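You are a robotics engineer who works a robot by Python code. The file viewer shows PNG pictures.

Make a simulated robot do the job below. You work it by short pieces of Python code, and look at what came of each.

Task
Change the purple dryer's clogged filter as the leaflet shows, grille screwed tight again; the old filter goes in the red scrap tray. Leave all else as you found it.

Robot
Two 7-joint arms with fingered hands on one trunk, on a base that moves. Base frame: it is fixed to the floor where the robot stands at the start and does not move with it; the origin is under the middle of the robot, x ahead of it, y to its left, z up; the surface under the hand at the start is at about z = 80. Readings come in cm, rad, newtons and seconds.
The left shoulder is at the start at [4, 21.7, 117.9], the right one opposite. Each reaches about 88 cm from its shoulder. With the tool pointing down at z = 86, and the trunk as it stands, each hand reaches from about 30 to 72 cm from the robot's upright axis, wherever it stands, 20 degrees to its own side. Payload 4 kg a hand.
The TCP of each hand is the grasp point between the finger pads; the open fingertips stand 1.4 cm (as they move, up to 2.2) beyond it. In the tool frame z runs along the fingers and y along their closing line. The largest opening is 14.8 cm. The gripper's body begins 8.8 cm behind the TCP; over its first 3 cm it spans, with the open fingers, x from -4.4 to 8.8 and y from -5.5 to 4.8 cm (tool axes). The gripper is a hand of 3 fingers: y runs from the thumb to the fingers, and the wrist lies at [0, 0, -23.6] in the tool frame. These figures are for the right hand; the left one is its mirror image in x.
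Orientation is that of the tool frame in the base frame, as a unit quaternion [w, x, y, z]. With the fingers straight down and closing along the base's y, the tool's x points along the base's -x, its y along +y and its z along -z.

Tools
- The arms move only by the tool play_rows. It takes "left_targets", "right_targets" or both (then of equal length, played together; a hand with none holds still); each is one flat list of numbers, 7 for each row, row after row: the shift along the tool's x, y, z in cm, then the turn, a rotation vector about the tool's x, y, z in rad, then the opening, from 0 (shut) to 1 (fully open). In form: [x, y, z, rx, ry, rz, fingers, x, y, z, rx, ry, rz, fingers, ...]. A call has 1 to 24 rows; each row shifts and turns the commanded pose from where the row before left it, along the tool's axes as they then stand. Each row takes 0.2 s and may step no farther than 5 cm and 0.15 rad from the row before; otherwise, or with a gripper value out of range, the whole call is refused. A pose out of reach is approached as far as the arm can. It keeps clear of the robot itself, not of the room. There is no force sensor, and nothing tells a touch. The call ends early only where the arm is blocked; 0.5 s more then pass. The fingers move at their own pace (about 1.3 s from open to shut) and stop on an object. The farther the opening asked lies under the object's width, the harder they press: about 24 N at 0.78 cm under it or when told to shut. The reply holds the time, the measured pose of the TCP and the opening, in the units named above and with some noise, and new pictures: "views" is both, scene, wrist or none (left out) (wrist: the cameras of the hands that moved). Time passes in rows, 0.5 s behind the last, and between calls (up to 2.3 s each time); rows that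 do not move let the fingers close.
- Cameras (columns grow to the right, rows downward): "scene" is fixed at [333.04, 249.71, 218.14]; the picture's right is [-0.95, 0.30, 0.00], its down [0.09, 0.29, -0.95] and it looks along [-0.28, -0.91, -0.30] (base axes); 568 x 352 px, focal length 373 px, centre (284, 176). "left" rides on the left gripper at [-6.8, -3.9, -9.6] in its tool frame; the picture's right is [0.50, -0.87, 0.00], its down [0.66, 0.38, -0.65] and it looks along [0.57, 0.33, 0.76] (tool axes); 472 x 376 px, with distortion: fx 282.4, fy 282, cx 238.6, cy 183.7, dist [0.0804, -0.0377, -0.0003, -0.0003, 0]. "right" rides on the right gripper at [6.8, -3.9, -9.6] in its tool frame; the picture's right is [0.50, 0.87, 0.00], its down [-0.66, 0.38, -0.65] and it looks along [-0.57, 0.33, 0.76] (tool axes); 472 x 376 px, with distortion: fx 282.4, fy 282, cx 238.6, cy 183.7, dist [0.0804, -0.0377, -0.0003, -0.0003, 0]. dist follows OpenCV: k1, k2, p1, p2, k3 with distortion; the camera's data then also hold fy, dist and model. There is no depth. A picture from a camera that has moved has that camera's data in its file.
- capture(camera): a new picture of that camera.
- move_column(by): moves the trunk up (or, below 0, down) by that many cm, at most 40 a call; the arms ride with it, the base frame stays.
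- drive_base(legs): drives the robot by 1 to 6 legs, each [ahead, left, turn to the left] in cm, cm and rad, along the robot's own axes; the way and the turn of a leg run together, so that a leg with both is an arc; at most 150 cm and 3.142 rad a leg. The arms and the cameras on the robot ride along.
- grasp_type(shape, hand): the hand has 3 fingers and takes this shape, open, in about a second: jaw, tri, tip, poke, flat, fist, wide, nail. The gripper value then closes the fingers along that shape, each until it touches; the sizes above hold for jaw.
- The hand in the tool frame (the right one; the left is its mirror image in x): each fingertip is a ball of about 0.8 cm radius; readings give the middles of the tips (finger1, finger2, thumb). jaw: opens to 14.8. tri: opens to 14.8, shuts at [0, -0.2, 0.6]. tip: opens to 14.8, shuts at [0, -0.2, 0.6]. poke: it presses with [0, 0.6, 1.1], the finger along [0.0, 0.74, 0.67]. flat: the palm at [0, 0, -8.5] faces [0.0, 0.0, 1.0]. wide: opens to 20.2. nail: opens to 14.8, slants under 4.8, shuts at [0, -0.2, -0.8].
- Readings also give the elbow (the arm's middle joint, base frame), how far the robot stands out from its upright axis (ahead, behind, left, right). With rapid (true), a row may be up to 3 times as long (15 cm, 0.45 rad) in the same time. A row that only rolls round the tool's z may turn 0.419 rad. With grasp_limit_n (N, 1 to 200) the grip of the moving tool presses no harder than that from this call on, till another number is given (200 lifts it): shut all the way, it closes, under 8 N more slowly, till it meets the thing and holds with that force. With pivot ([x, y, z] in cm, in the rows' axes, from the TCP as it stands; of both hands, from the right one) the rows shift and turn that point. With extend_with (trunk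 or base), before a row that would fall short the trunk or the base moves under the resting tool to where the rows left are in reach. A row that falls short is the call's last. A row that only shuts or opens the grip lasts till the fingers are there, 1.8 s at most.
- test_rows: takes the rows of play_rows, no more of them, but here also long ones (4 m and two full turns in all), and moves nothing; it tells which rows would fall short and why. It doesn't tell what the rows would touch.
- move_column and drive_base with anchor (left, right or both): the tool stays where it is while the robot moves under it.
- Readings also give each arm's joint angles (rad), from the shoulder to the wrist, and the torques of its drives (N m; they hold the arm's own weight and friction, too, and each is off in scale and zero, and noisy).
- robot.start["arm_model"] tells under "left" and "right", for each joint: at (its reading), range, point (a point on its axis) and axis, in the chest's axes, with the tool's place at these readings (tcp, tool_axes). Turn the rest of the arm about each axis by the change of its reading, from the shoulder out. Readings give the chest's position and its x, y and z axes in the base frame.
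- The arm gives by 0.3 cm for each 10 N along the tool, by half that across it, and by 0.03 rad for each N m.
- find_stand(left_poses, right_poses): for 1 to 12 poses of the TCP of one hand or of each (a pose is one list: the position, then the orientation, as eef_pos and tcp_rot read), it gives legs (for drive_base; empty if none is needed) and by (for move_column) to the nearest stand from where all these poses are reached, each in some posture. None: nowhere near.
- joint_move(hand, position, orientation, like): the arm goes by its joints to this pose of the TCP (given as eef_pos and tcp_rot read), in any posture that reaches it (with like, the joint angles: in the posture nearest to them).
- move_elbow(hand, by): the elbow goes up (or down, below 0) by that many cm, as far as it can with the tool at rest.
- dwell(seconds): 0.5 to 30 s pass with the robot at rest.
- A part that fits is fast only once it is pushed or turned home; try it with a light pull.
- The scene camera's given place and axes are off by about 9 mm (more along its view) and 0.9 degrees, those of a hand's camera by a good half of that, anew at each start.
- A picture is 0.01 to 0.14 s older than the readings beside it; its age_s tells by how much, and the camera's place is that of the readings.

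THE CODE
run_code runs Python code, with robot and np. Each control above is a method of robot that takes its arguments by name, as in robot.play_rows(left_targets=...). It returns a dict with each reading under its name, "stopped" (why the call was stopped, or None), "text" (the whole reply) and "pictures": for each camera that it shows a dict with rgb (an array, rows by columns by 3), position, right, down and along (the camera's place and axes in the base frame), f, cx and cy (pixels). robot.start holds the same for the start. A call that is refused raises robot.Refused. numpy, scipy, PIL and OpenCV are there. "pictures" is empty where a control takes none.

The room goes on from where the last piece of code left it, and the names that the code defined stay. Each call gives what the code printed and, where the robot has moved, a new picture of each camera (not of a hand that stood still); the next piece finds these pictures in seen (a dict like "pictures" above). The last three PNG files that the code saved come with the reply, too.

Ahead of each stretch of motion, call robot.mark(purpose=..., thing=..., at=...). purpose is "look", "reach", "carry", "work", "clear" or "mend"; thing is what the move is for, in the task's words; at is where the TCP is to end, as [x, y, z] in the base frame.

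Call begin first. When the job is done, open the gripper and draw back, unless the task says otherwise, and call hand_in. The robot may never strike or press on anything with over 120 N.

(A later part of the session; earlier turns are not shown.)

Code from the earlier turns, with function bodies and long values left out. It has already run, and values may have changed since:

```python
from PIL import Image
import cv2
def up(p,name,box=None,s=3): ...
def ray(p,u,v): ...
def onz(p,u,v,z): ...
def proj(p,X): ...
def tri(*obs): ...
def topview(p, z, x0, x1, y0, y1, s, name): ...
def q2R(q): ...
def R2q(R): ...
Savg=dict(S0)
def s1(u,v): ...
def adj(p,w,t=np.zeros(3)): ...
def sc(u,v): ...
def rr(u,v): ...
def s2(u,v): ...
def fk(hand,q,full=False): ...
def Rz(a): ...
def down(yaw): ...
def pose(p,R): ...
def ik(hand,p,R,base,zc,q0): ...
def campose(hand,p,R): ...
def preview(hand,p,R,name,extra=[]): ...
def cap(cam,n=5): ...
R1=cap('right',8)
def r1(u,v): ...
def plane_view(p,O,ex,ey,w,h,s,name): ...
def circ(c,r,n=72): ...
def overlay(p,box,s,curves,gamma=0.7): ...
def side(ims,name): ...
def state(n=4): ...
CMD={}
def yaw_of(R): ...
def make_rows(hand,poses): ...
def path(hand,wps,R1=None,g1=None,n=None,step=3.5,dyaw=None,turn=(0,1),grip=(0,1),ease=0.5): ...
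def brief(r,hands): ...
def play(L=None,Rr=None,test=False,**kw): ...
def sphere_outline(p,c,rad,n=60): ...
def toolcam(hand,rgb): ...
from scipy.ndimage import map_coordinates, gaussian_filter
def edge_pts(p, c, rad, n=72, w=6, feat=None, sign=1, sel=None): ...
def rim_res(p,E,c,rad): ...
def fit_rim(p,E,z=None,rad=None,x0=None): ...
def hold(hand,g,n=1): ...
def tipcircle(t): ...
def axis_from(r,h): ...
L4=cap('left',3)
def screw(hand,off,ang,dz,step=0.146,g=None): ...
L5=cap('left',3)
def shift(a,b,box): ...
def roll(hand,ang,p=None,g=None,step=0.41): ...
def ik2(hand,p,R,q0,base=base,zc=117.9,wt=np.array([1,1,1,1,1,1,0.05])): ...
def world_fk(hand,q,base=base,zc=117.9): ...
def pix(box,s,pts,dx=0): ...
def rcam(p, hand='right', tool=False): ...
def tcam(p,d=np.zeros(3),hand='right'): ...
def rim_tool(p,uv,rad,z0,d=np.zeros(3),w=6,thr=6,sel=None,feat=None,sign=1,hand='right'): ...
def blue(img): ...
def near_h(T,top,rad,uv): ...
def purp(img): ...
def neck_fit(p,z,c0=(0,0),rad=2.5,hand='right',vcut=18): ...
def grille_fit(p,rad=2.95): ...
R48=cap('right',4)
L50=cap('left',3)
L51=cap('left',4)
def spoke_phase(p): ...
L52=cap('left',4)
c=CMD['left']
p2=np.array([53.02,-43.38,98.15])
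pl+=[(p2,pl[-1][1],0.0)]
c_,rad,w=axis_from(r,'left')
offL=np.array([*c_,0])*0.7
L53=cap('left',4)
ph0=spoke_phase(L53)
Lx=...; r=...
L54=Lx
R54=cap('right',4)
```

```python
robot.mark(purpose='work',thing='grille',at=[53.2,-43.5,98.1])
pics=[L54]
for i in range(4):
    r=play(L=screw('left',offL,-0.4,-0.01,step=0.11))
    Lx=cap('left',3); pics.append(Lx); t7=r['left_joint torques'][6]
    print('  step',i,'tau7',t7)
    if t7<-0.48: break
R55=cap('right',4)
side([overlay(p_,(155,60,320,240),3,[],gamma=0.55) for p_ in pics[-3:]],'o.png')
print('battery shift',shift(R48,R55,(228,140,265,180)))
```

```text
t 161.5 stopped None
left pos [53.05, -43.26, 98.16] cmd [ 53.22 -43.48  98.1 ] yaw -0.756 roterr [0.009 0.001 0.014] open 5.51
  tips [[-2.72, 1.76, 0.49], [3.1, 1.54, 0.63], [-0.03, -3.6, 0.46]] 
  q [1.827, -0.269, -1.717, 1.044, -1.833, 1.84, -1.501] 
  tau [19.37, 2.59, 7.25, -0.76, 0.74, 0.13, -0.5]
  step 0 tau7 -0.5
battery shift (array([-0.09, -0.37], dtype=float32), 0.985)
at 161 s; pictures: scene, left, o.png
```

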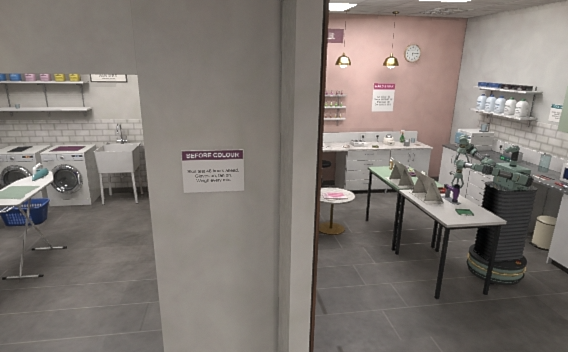

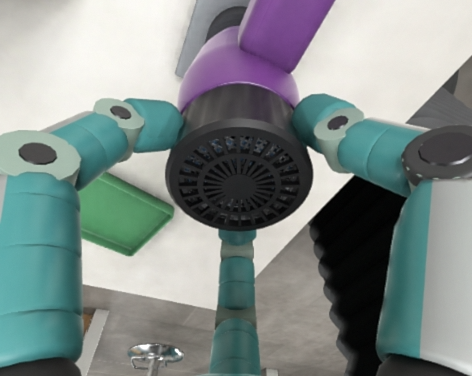

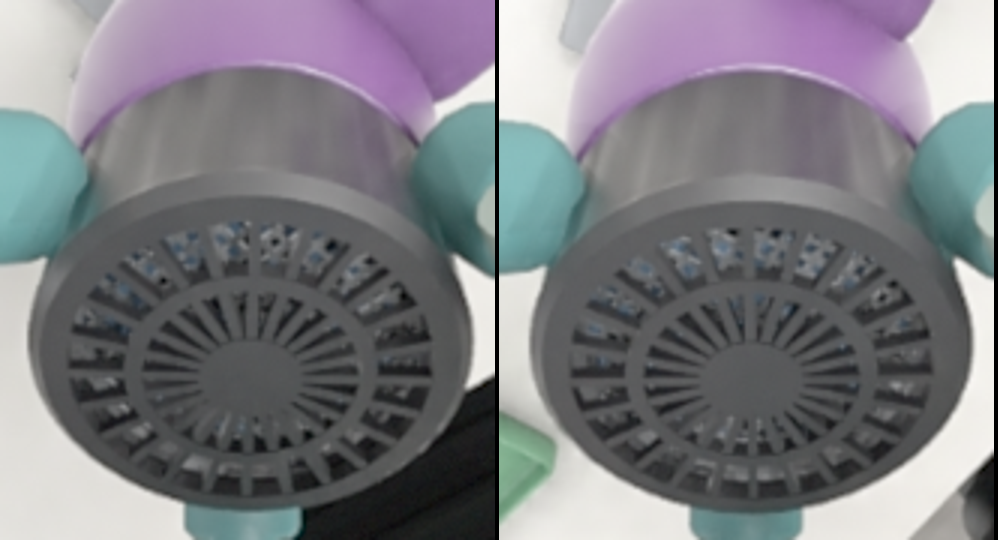

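```python
robot.mark(purpose='work',thing='grille',at=[53.2,-43.5,98.1])
r=play(L=screw('left',np.array([0.1,-0.15,0]),-0.17,0.0,step=0.06))
L56=cap('left',4); R56=cap('right',4)
side([overlay(p_,(155,60,320,240),4,[],gamma=0.55) for p_ in (pics[-1],L56)],'o.png')
side([overlay(p_,(225,110,410,260),4,[]) for p_ in (R55,R56)],'o2.png')
print('battery shift',shift(R48,R56,(228,140,265,180)))
```

```text
t 162.5 stopped None
left pos [53.06, -43.29, 98.11] cmd [ 53.23 -43.51  98.1 ] yaw -0.918 roterr [ 0.009 -0.     0.022] open 5.51
  tips [[-2.59, 1.87, 0.46], [3.11, 1.46, 0.56], [-0.03, -3.6, 0.46]] 
  q [1.833, -0.267, -1.726, 1.049, -1.819, 1.827, -1.658] 
  tau [19.1, 3.0, 7.58, -0.12, 0.77, 0.29, -0.67]
battery shift (array([-0.05, -0.33], dtype=float32), 0.99)
at 163 s; pictures: scene, left, o.png, o2.png
```

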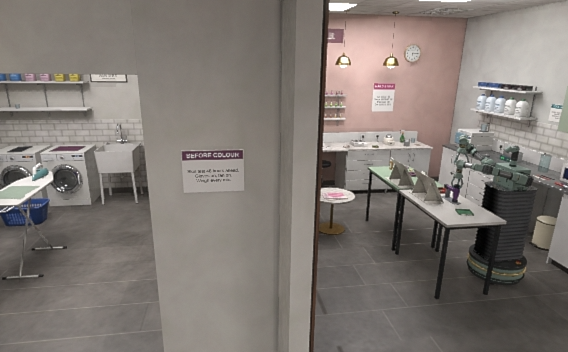

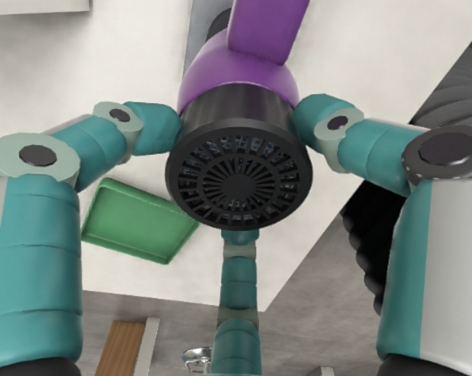

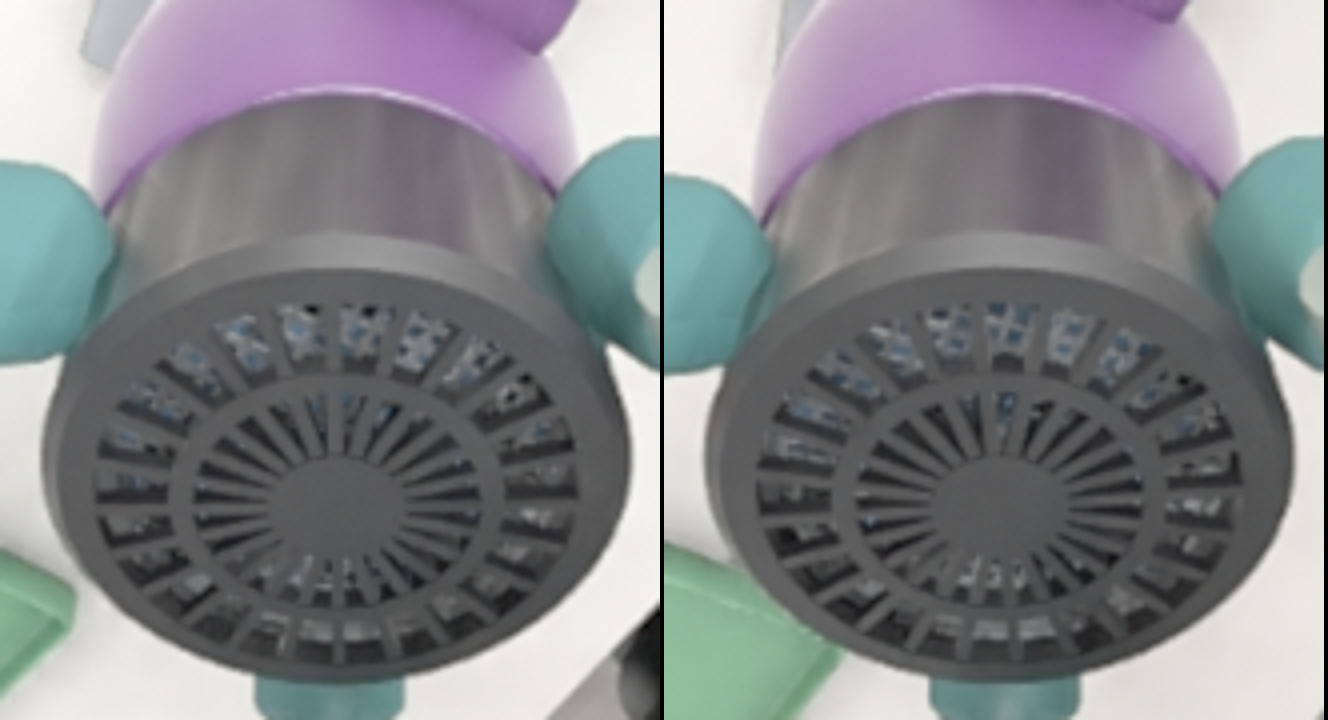

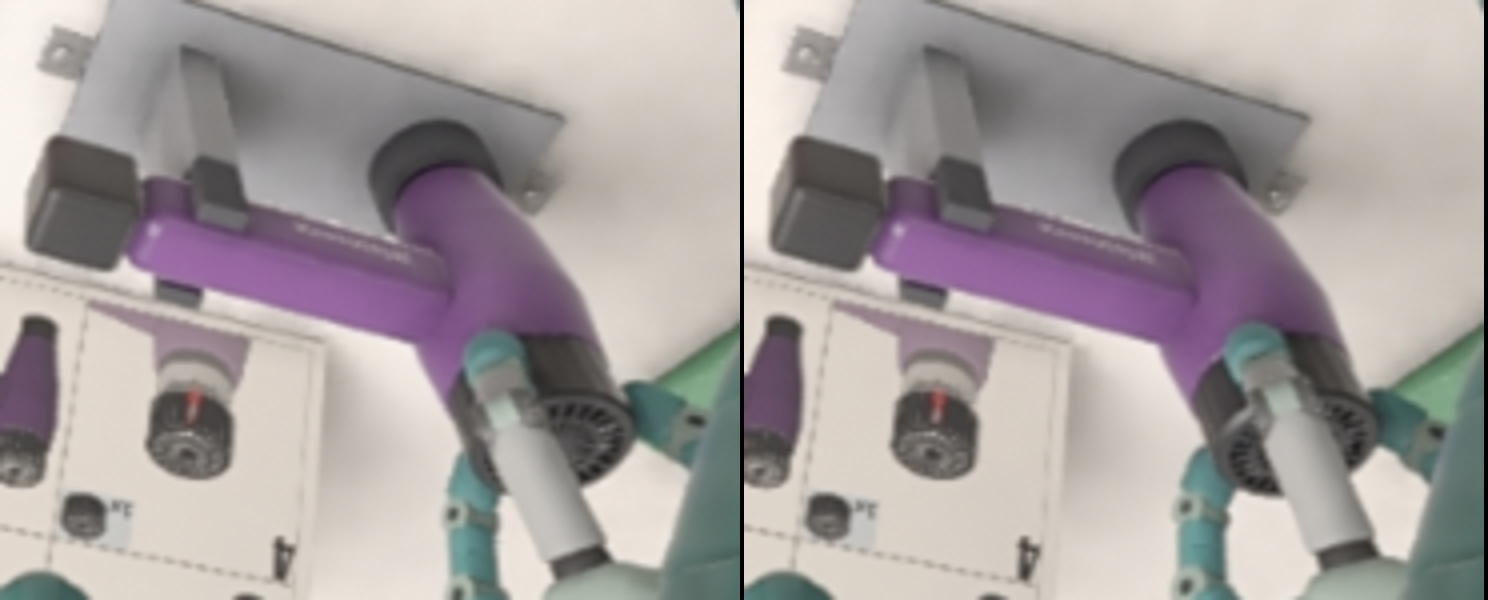

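```python
robot.mark(purpose='work',thing='grille',at=[53.2,-43.5,98.1])
r=play(L=screw('left',np.array([0.1,-0.15,0]),-0.15,0.0,step=0.05))
L57=cap('left',4); R57=cap('right',4)
def polar(p,z=-0.95):
    T=tcam(p,hand='left'); c=grille_fit(p)[0]; img=np.asarray(p['rgb']).astype(np.float32)
    a,rad=np.meshgrid(np.radians(np.arange(150,270,0.1)),np.arange(2.4,0.6,-0.012))
    X=c+[0,0,-0.12]+np.stack([rad.ravel()*np.cos(a.ravel()),rad.ravel()*np.sin(a.ravel()),0*a.ravel()],1); uv=proj(T,X)
    im=cv2.remap(img,uv[:,0].reshape(a.shape).astype(np.float32),uv[:,1].reshape(a.shape).astype(np.float32),cv2.INTER_CUBIC)
    return np.clip(255*(np.clip(im,0,255)/140.)**0.8,0,255).astype(np.uint8)
Image.fromarray(np.vstack([np.pad(polar(p_),((0,4),(0,0),(0,0))) for p_ in(L54,pics[-1],L56,L57)])).save('o.png')
print('battery shift',shift(R48,R57,(228,140,265,180)))
```

```text
t 163.7 stopped None
left pos [53.06, -43.27, 98.13] cmd [ 53.22 -43.54  98.1 ] yaw -1.052 roterr [0.005 0.001 0.038] open 5.48
  tips [[-2.5, 2.15, 0.54], [3.21, 1.31, 0.47], [-0.01, -3.51, 0.53]] 
  q [1.838, -0.267, -1.735, 1.047, -1.805, 1.819, -1.789] 
  tau [18.82, 2.8, 7.81, 0.65, 0.84, -0.15, -1.14]
battery shift (array([-0.13, -0.48], dtype=float32), 0.977)
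at 164 s; pictures: scene, left, o.png
```

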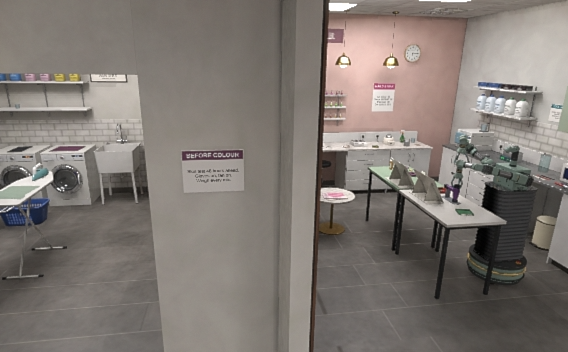

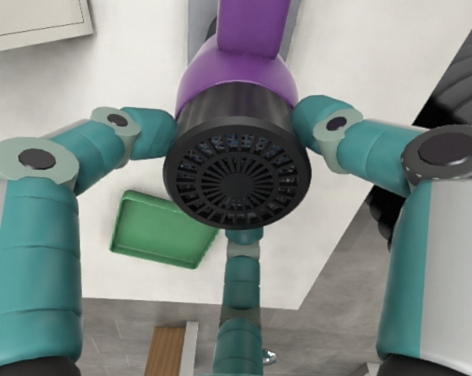

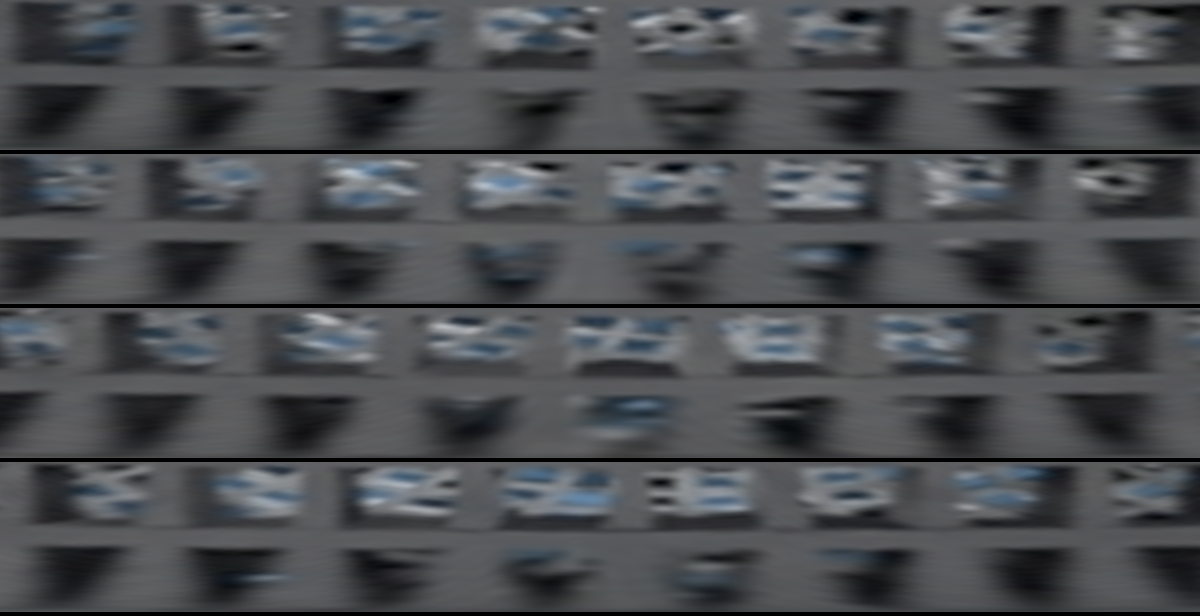

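```python
robot.mark(purpose='clear',thing='grille',at=[46,-20,113])
c=CMD['left']
r=play(L=hold('left',0.58))
pl=path('left',[c['p']+[0,0,4.0],[51,-36,108.5],[46,-20,113]],down(-0.6),g1=1.0,step=3.5,turn=(0.3,1),grip=(0.3,1),ease=0.8)
t=play(L=pl,test=True)
r=play(L=pl)
R58=cap('right',6); S58=cap('scene',4)
up(R58,'r.png',None,3)
side([overlay(R1,(225,90,410,240),4,[]),overlay(R58,(225,110,410,260),4,[])],'o2.png')
side([overlay(Savg,(380,150,490,230),7,[],gamma=1),overlay(S58,(380,150,490,230),7,[],gamma=1)],'s.png')
```

```text
t 165.8 stopped None
left pos [53.11, -43.38, 98.24] cmd [ 53.22 -43.54  98.1 ] yaw -1.079 roterr [0.008 0.002 0.011] open 8.5
  tips [[-4.42, 2.63, 0.59], [4.38, 2.48, 0.57], [-0.06, -5.1, 0.52]] 
  q [1.84, -0.269, -1.737, 1.044, -1.803, 1.82, -1.822] 
  tau [16.16, 3.99, 5.51, -1.28, 0.18, -0.02, -0.2]
15 every row is in reach
left fingertips at the last pose, as now bent (base frame): [[50.7, -20.3, 112.5], [43.4, -15.4, 112.5], [42.8, -24.2, 112.5]]
t 169.1 stopped None
left pos [45.68, -19.79, 112.99] cmd [ 46. -20. 113.] yaw -0.597 roterr [ 0.004 -0.001  0.003] open 14.68
  tips [[-7.03, 4.14, 0.62], [7.09, 4.04, 0.55], [0.01, -8.18, 0.6]] 
  q [2.138, 0.398, -1.539, 1.866, -1.677, 2.028, -1.225] 
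  tau [14.78, 0.59, 5.59, -2.92, 0.02, 0.05, -0.22]
at 169 s; pictures: scene, left, r.png, o2.png, s.png
```

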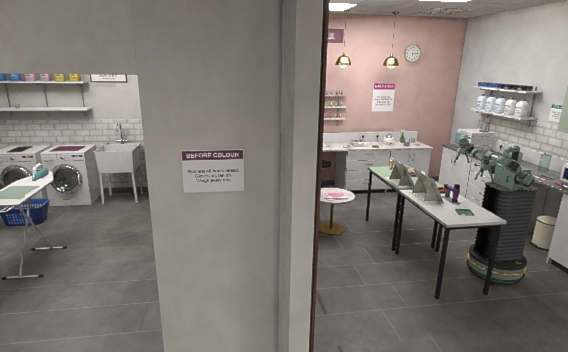

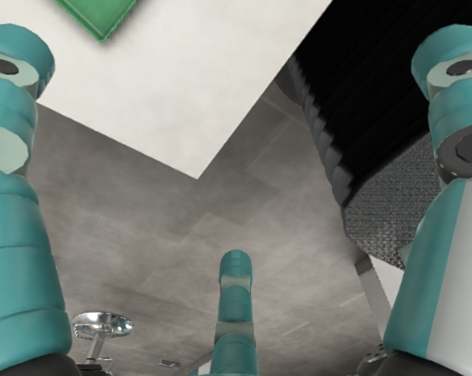

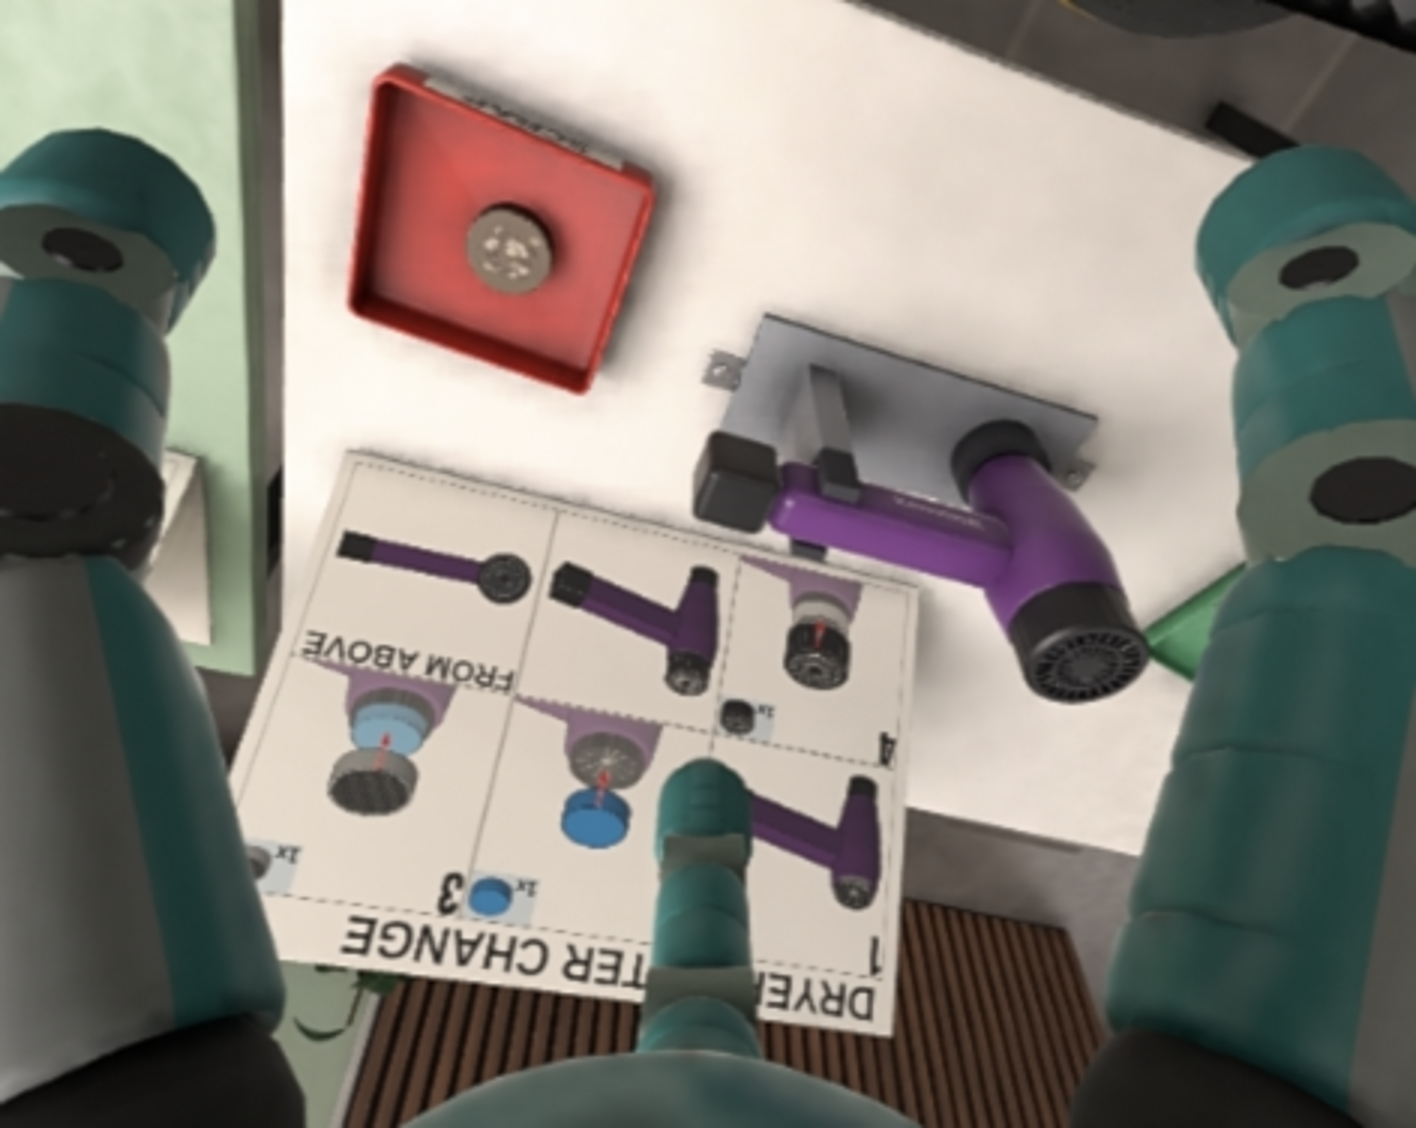

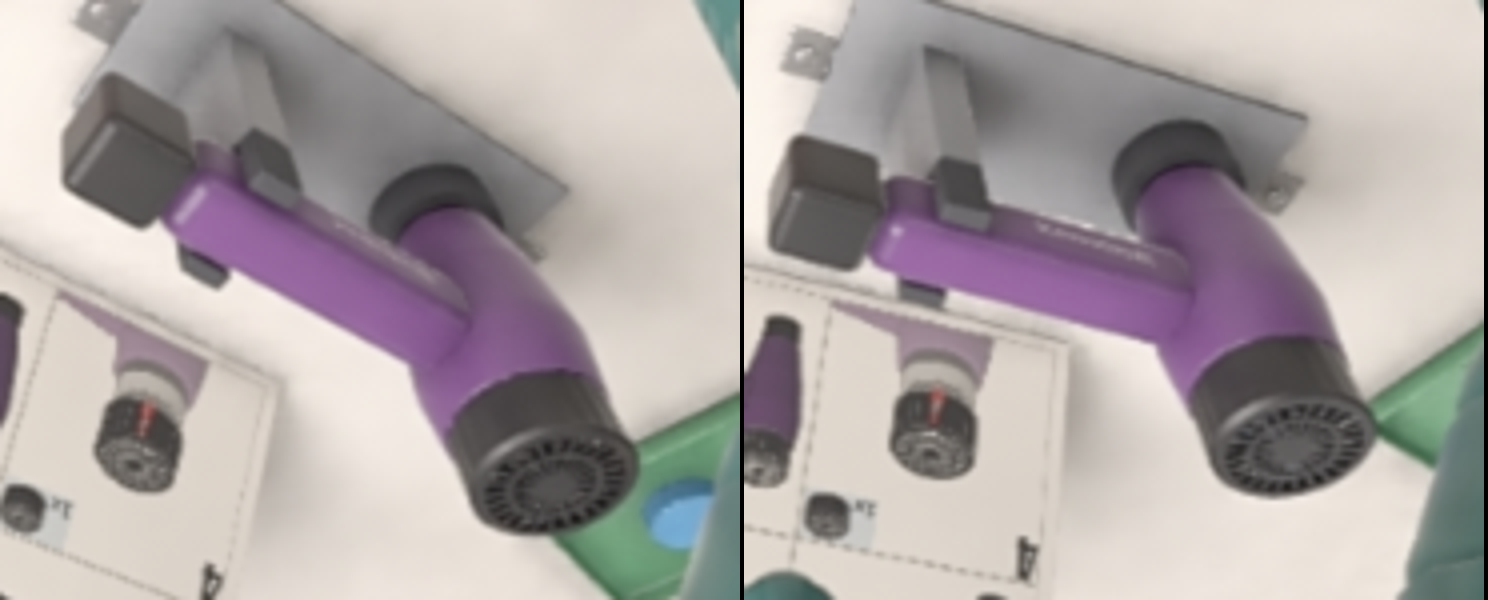

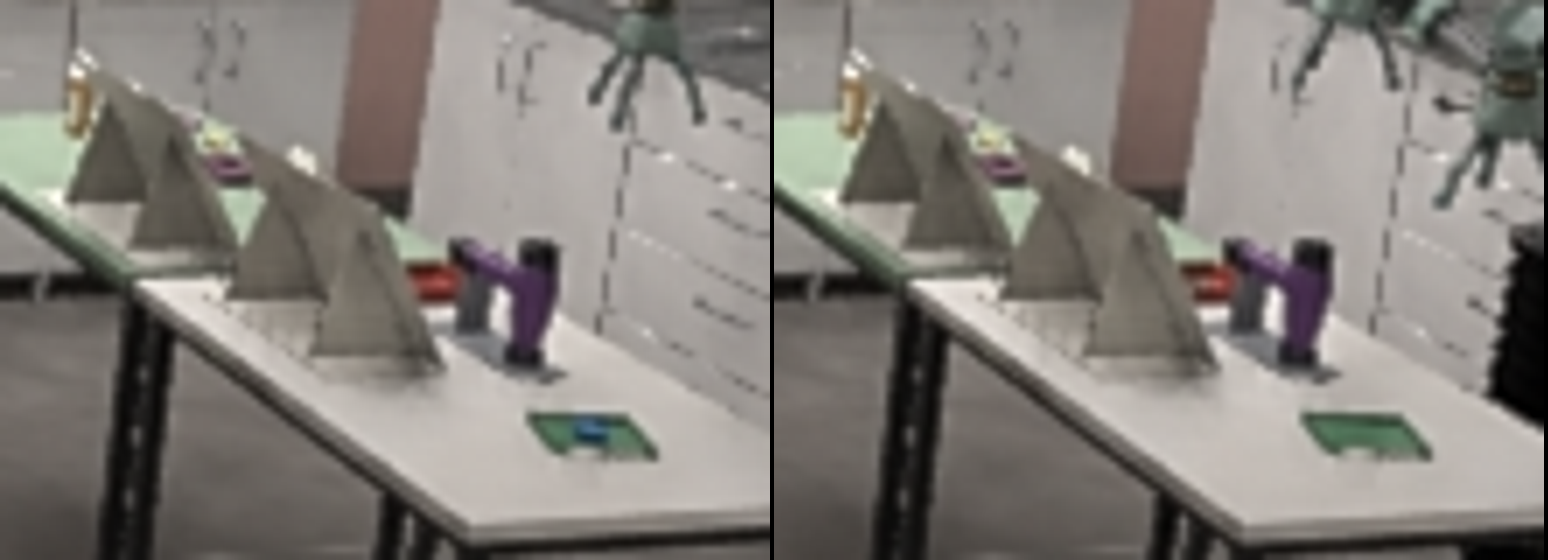

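Request:
hand_in()

```text
Handed in.
```

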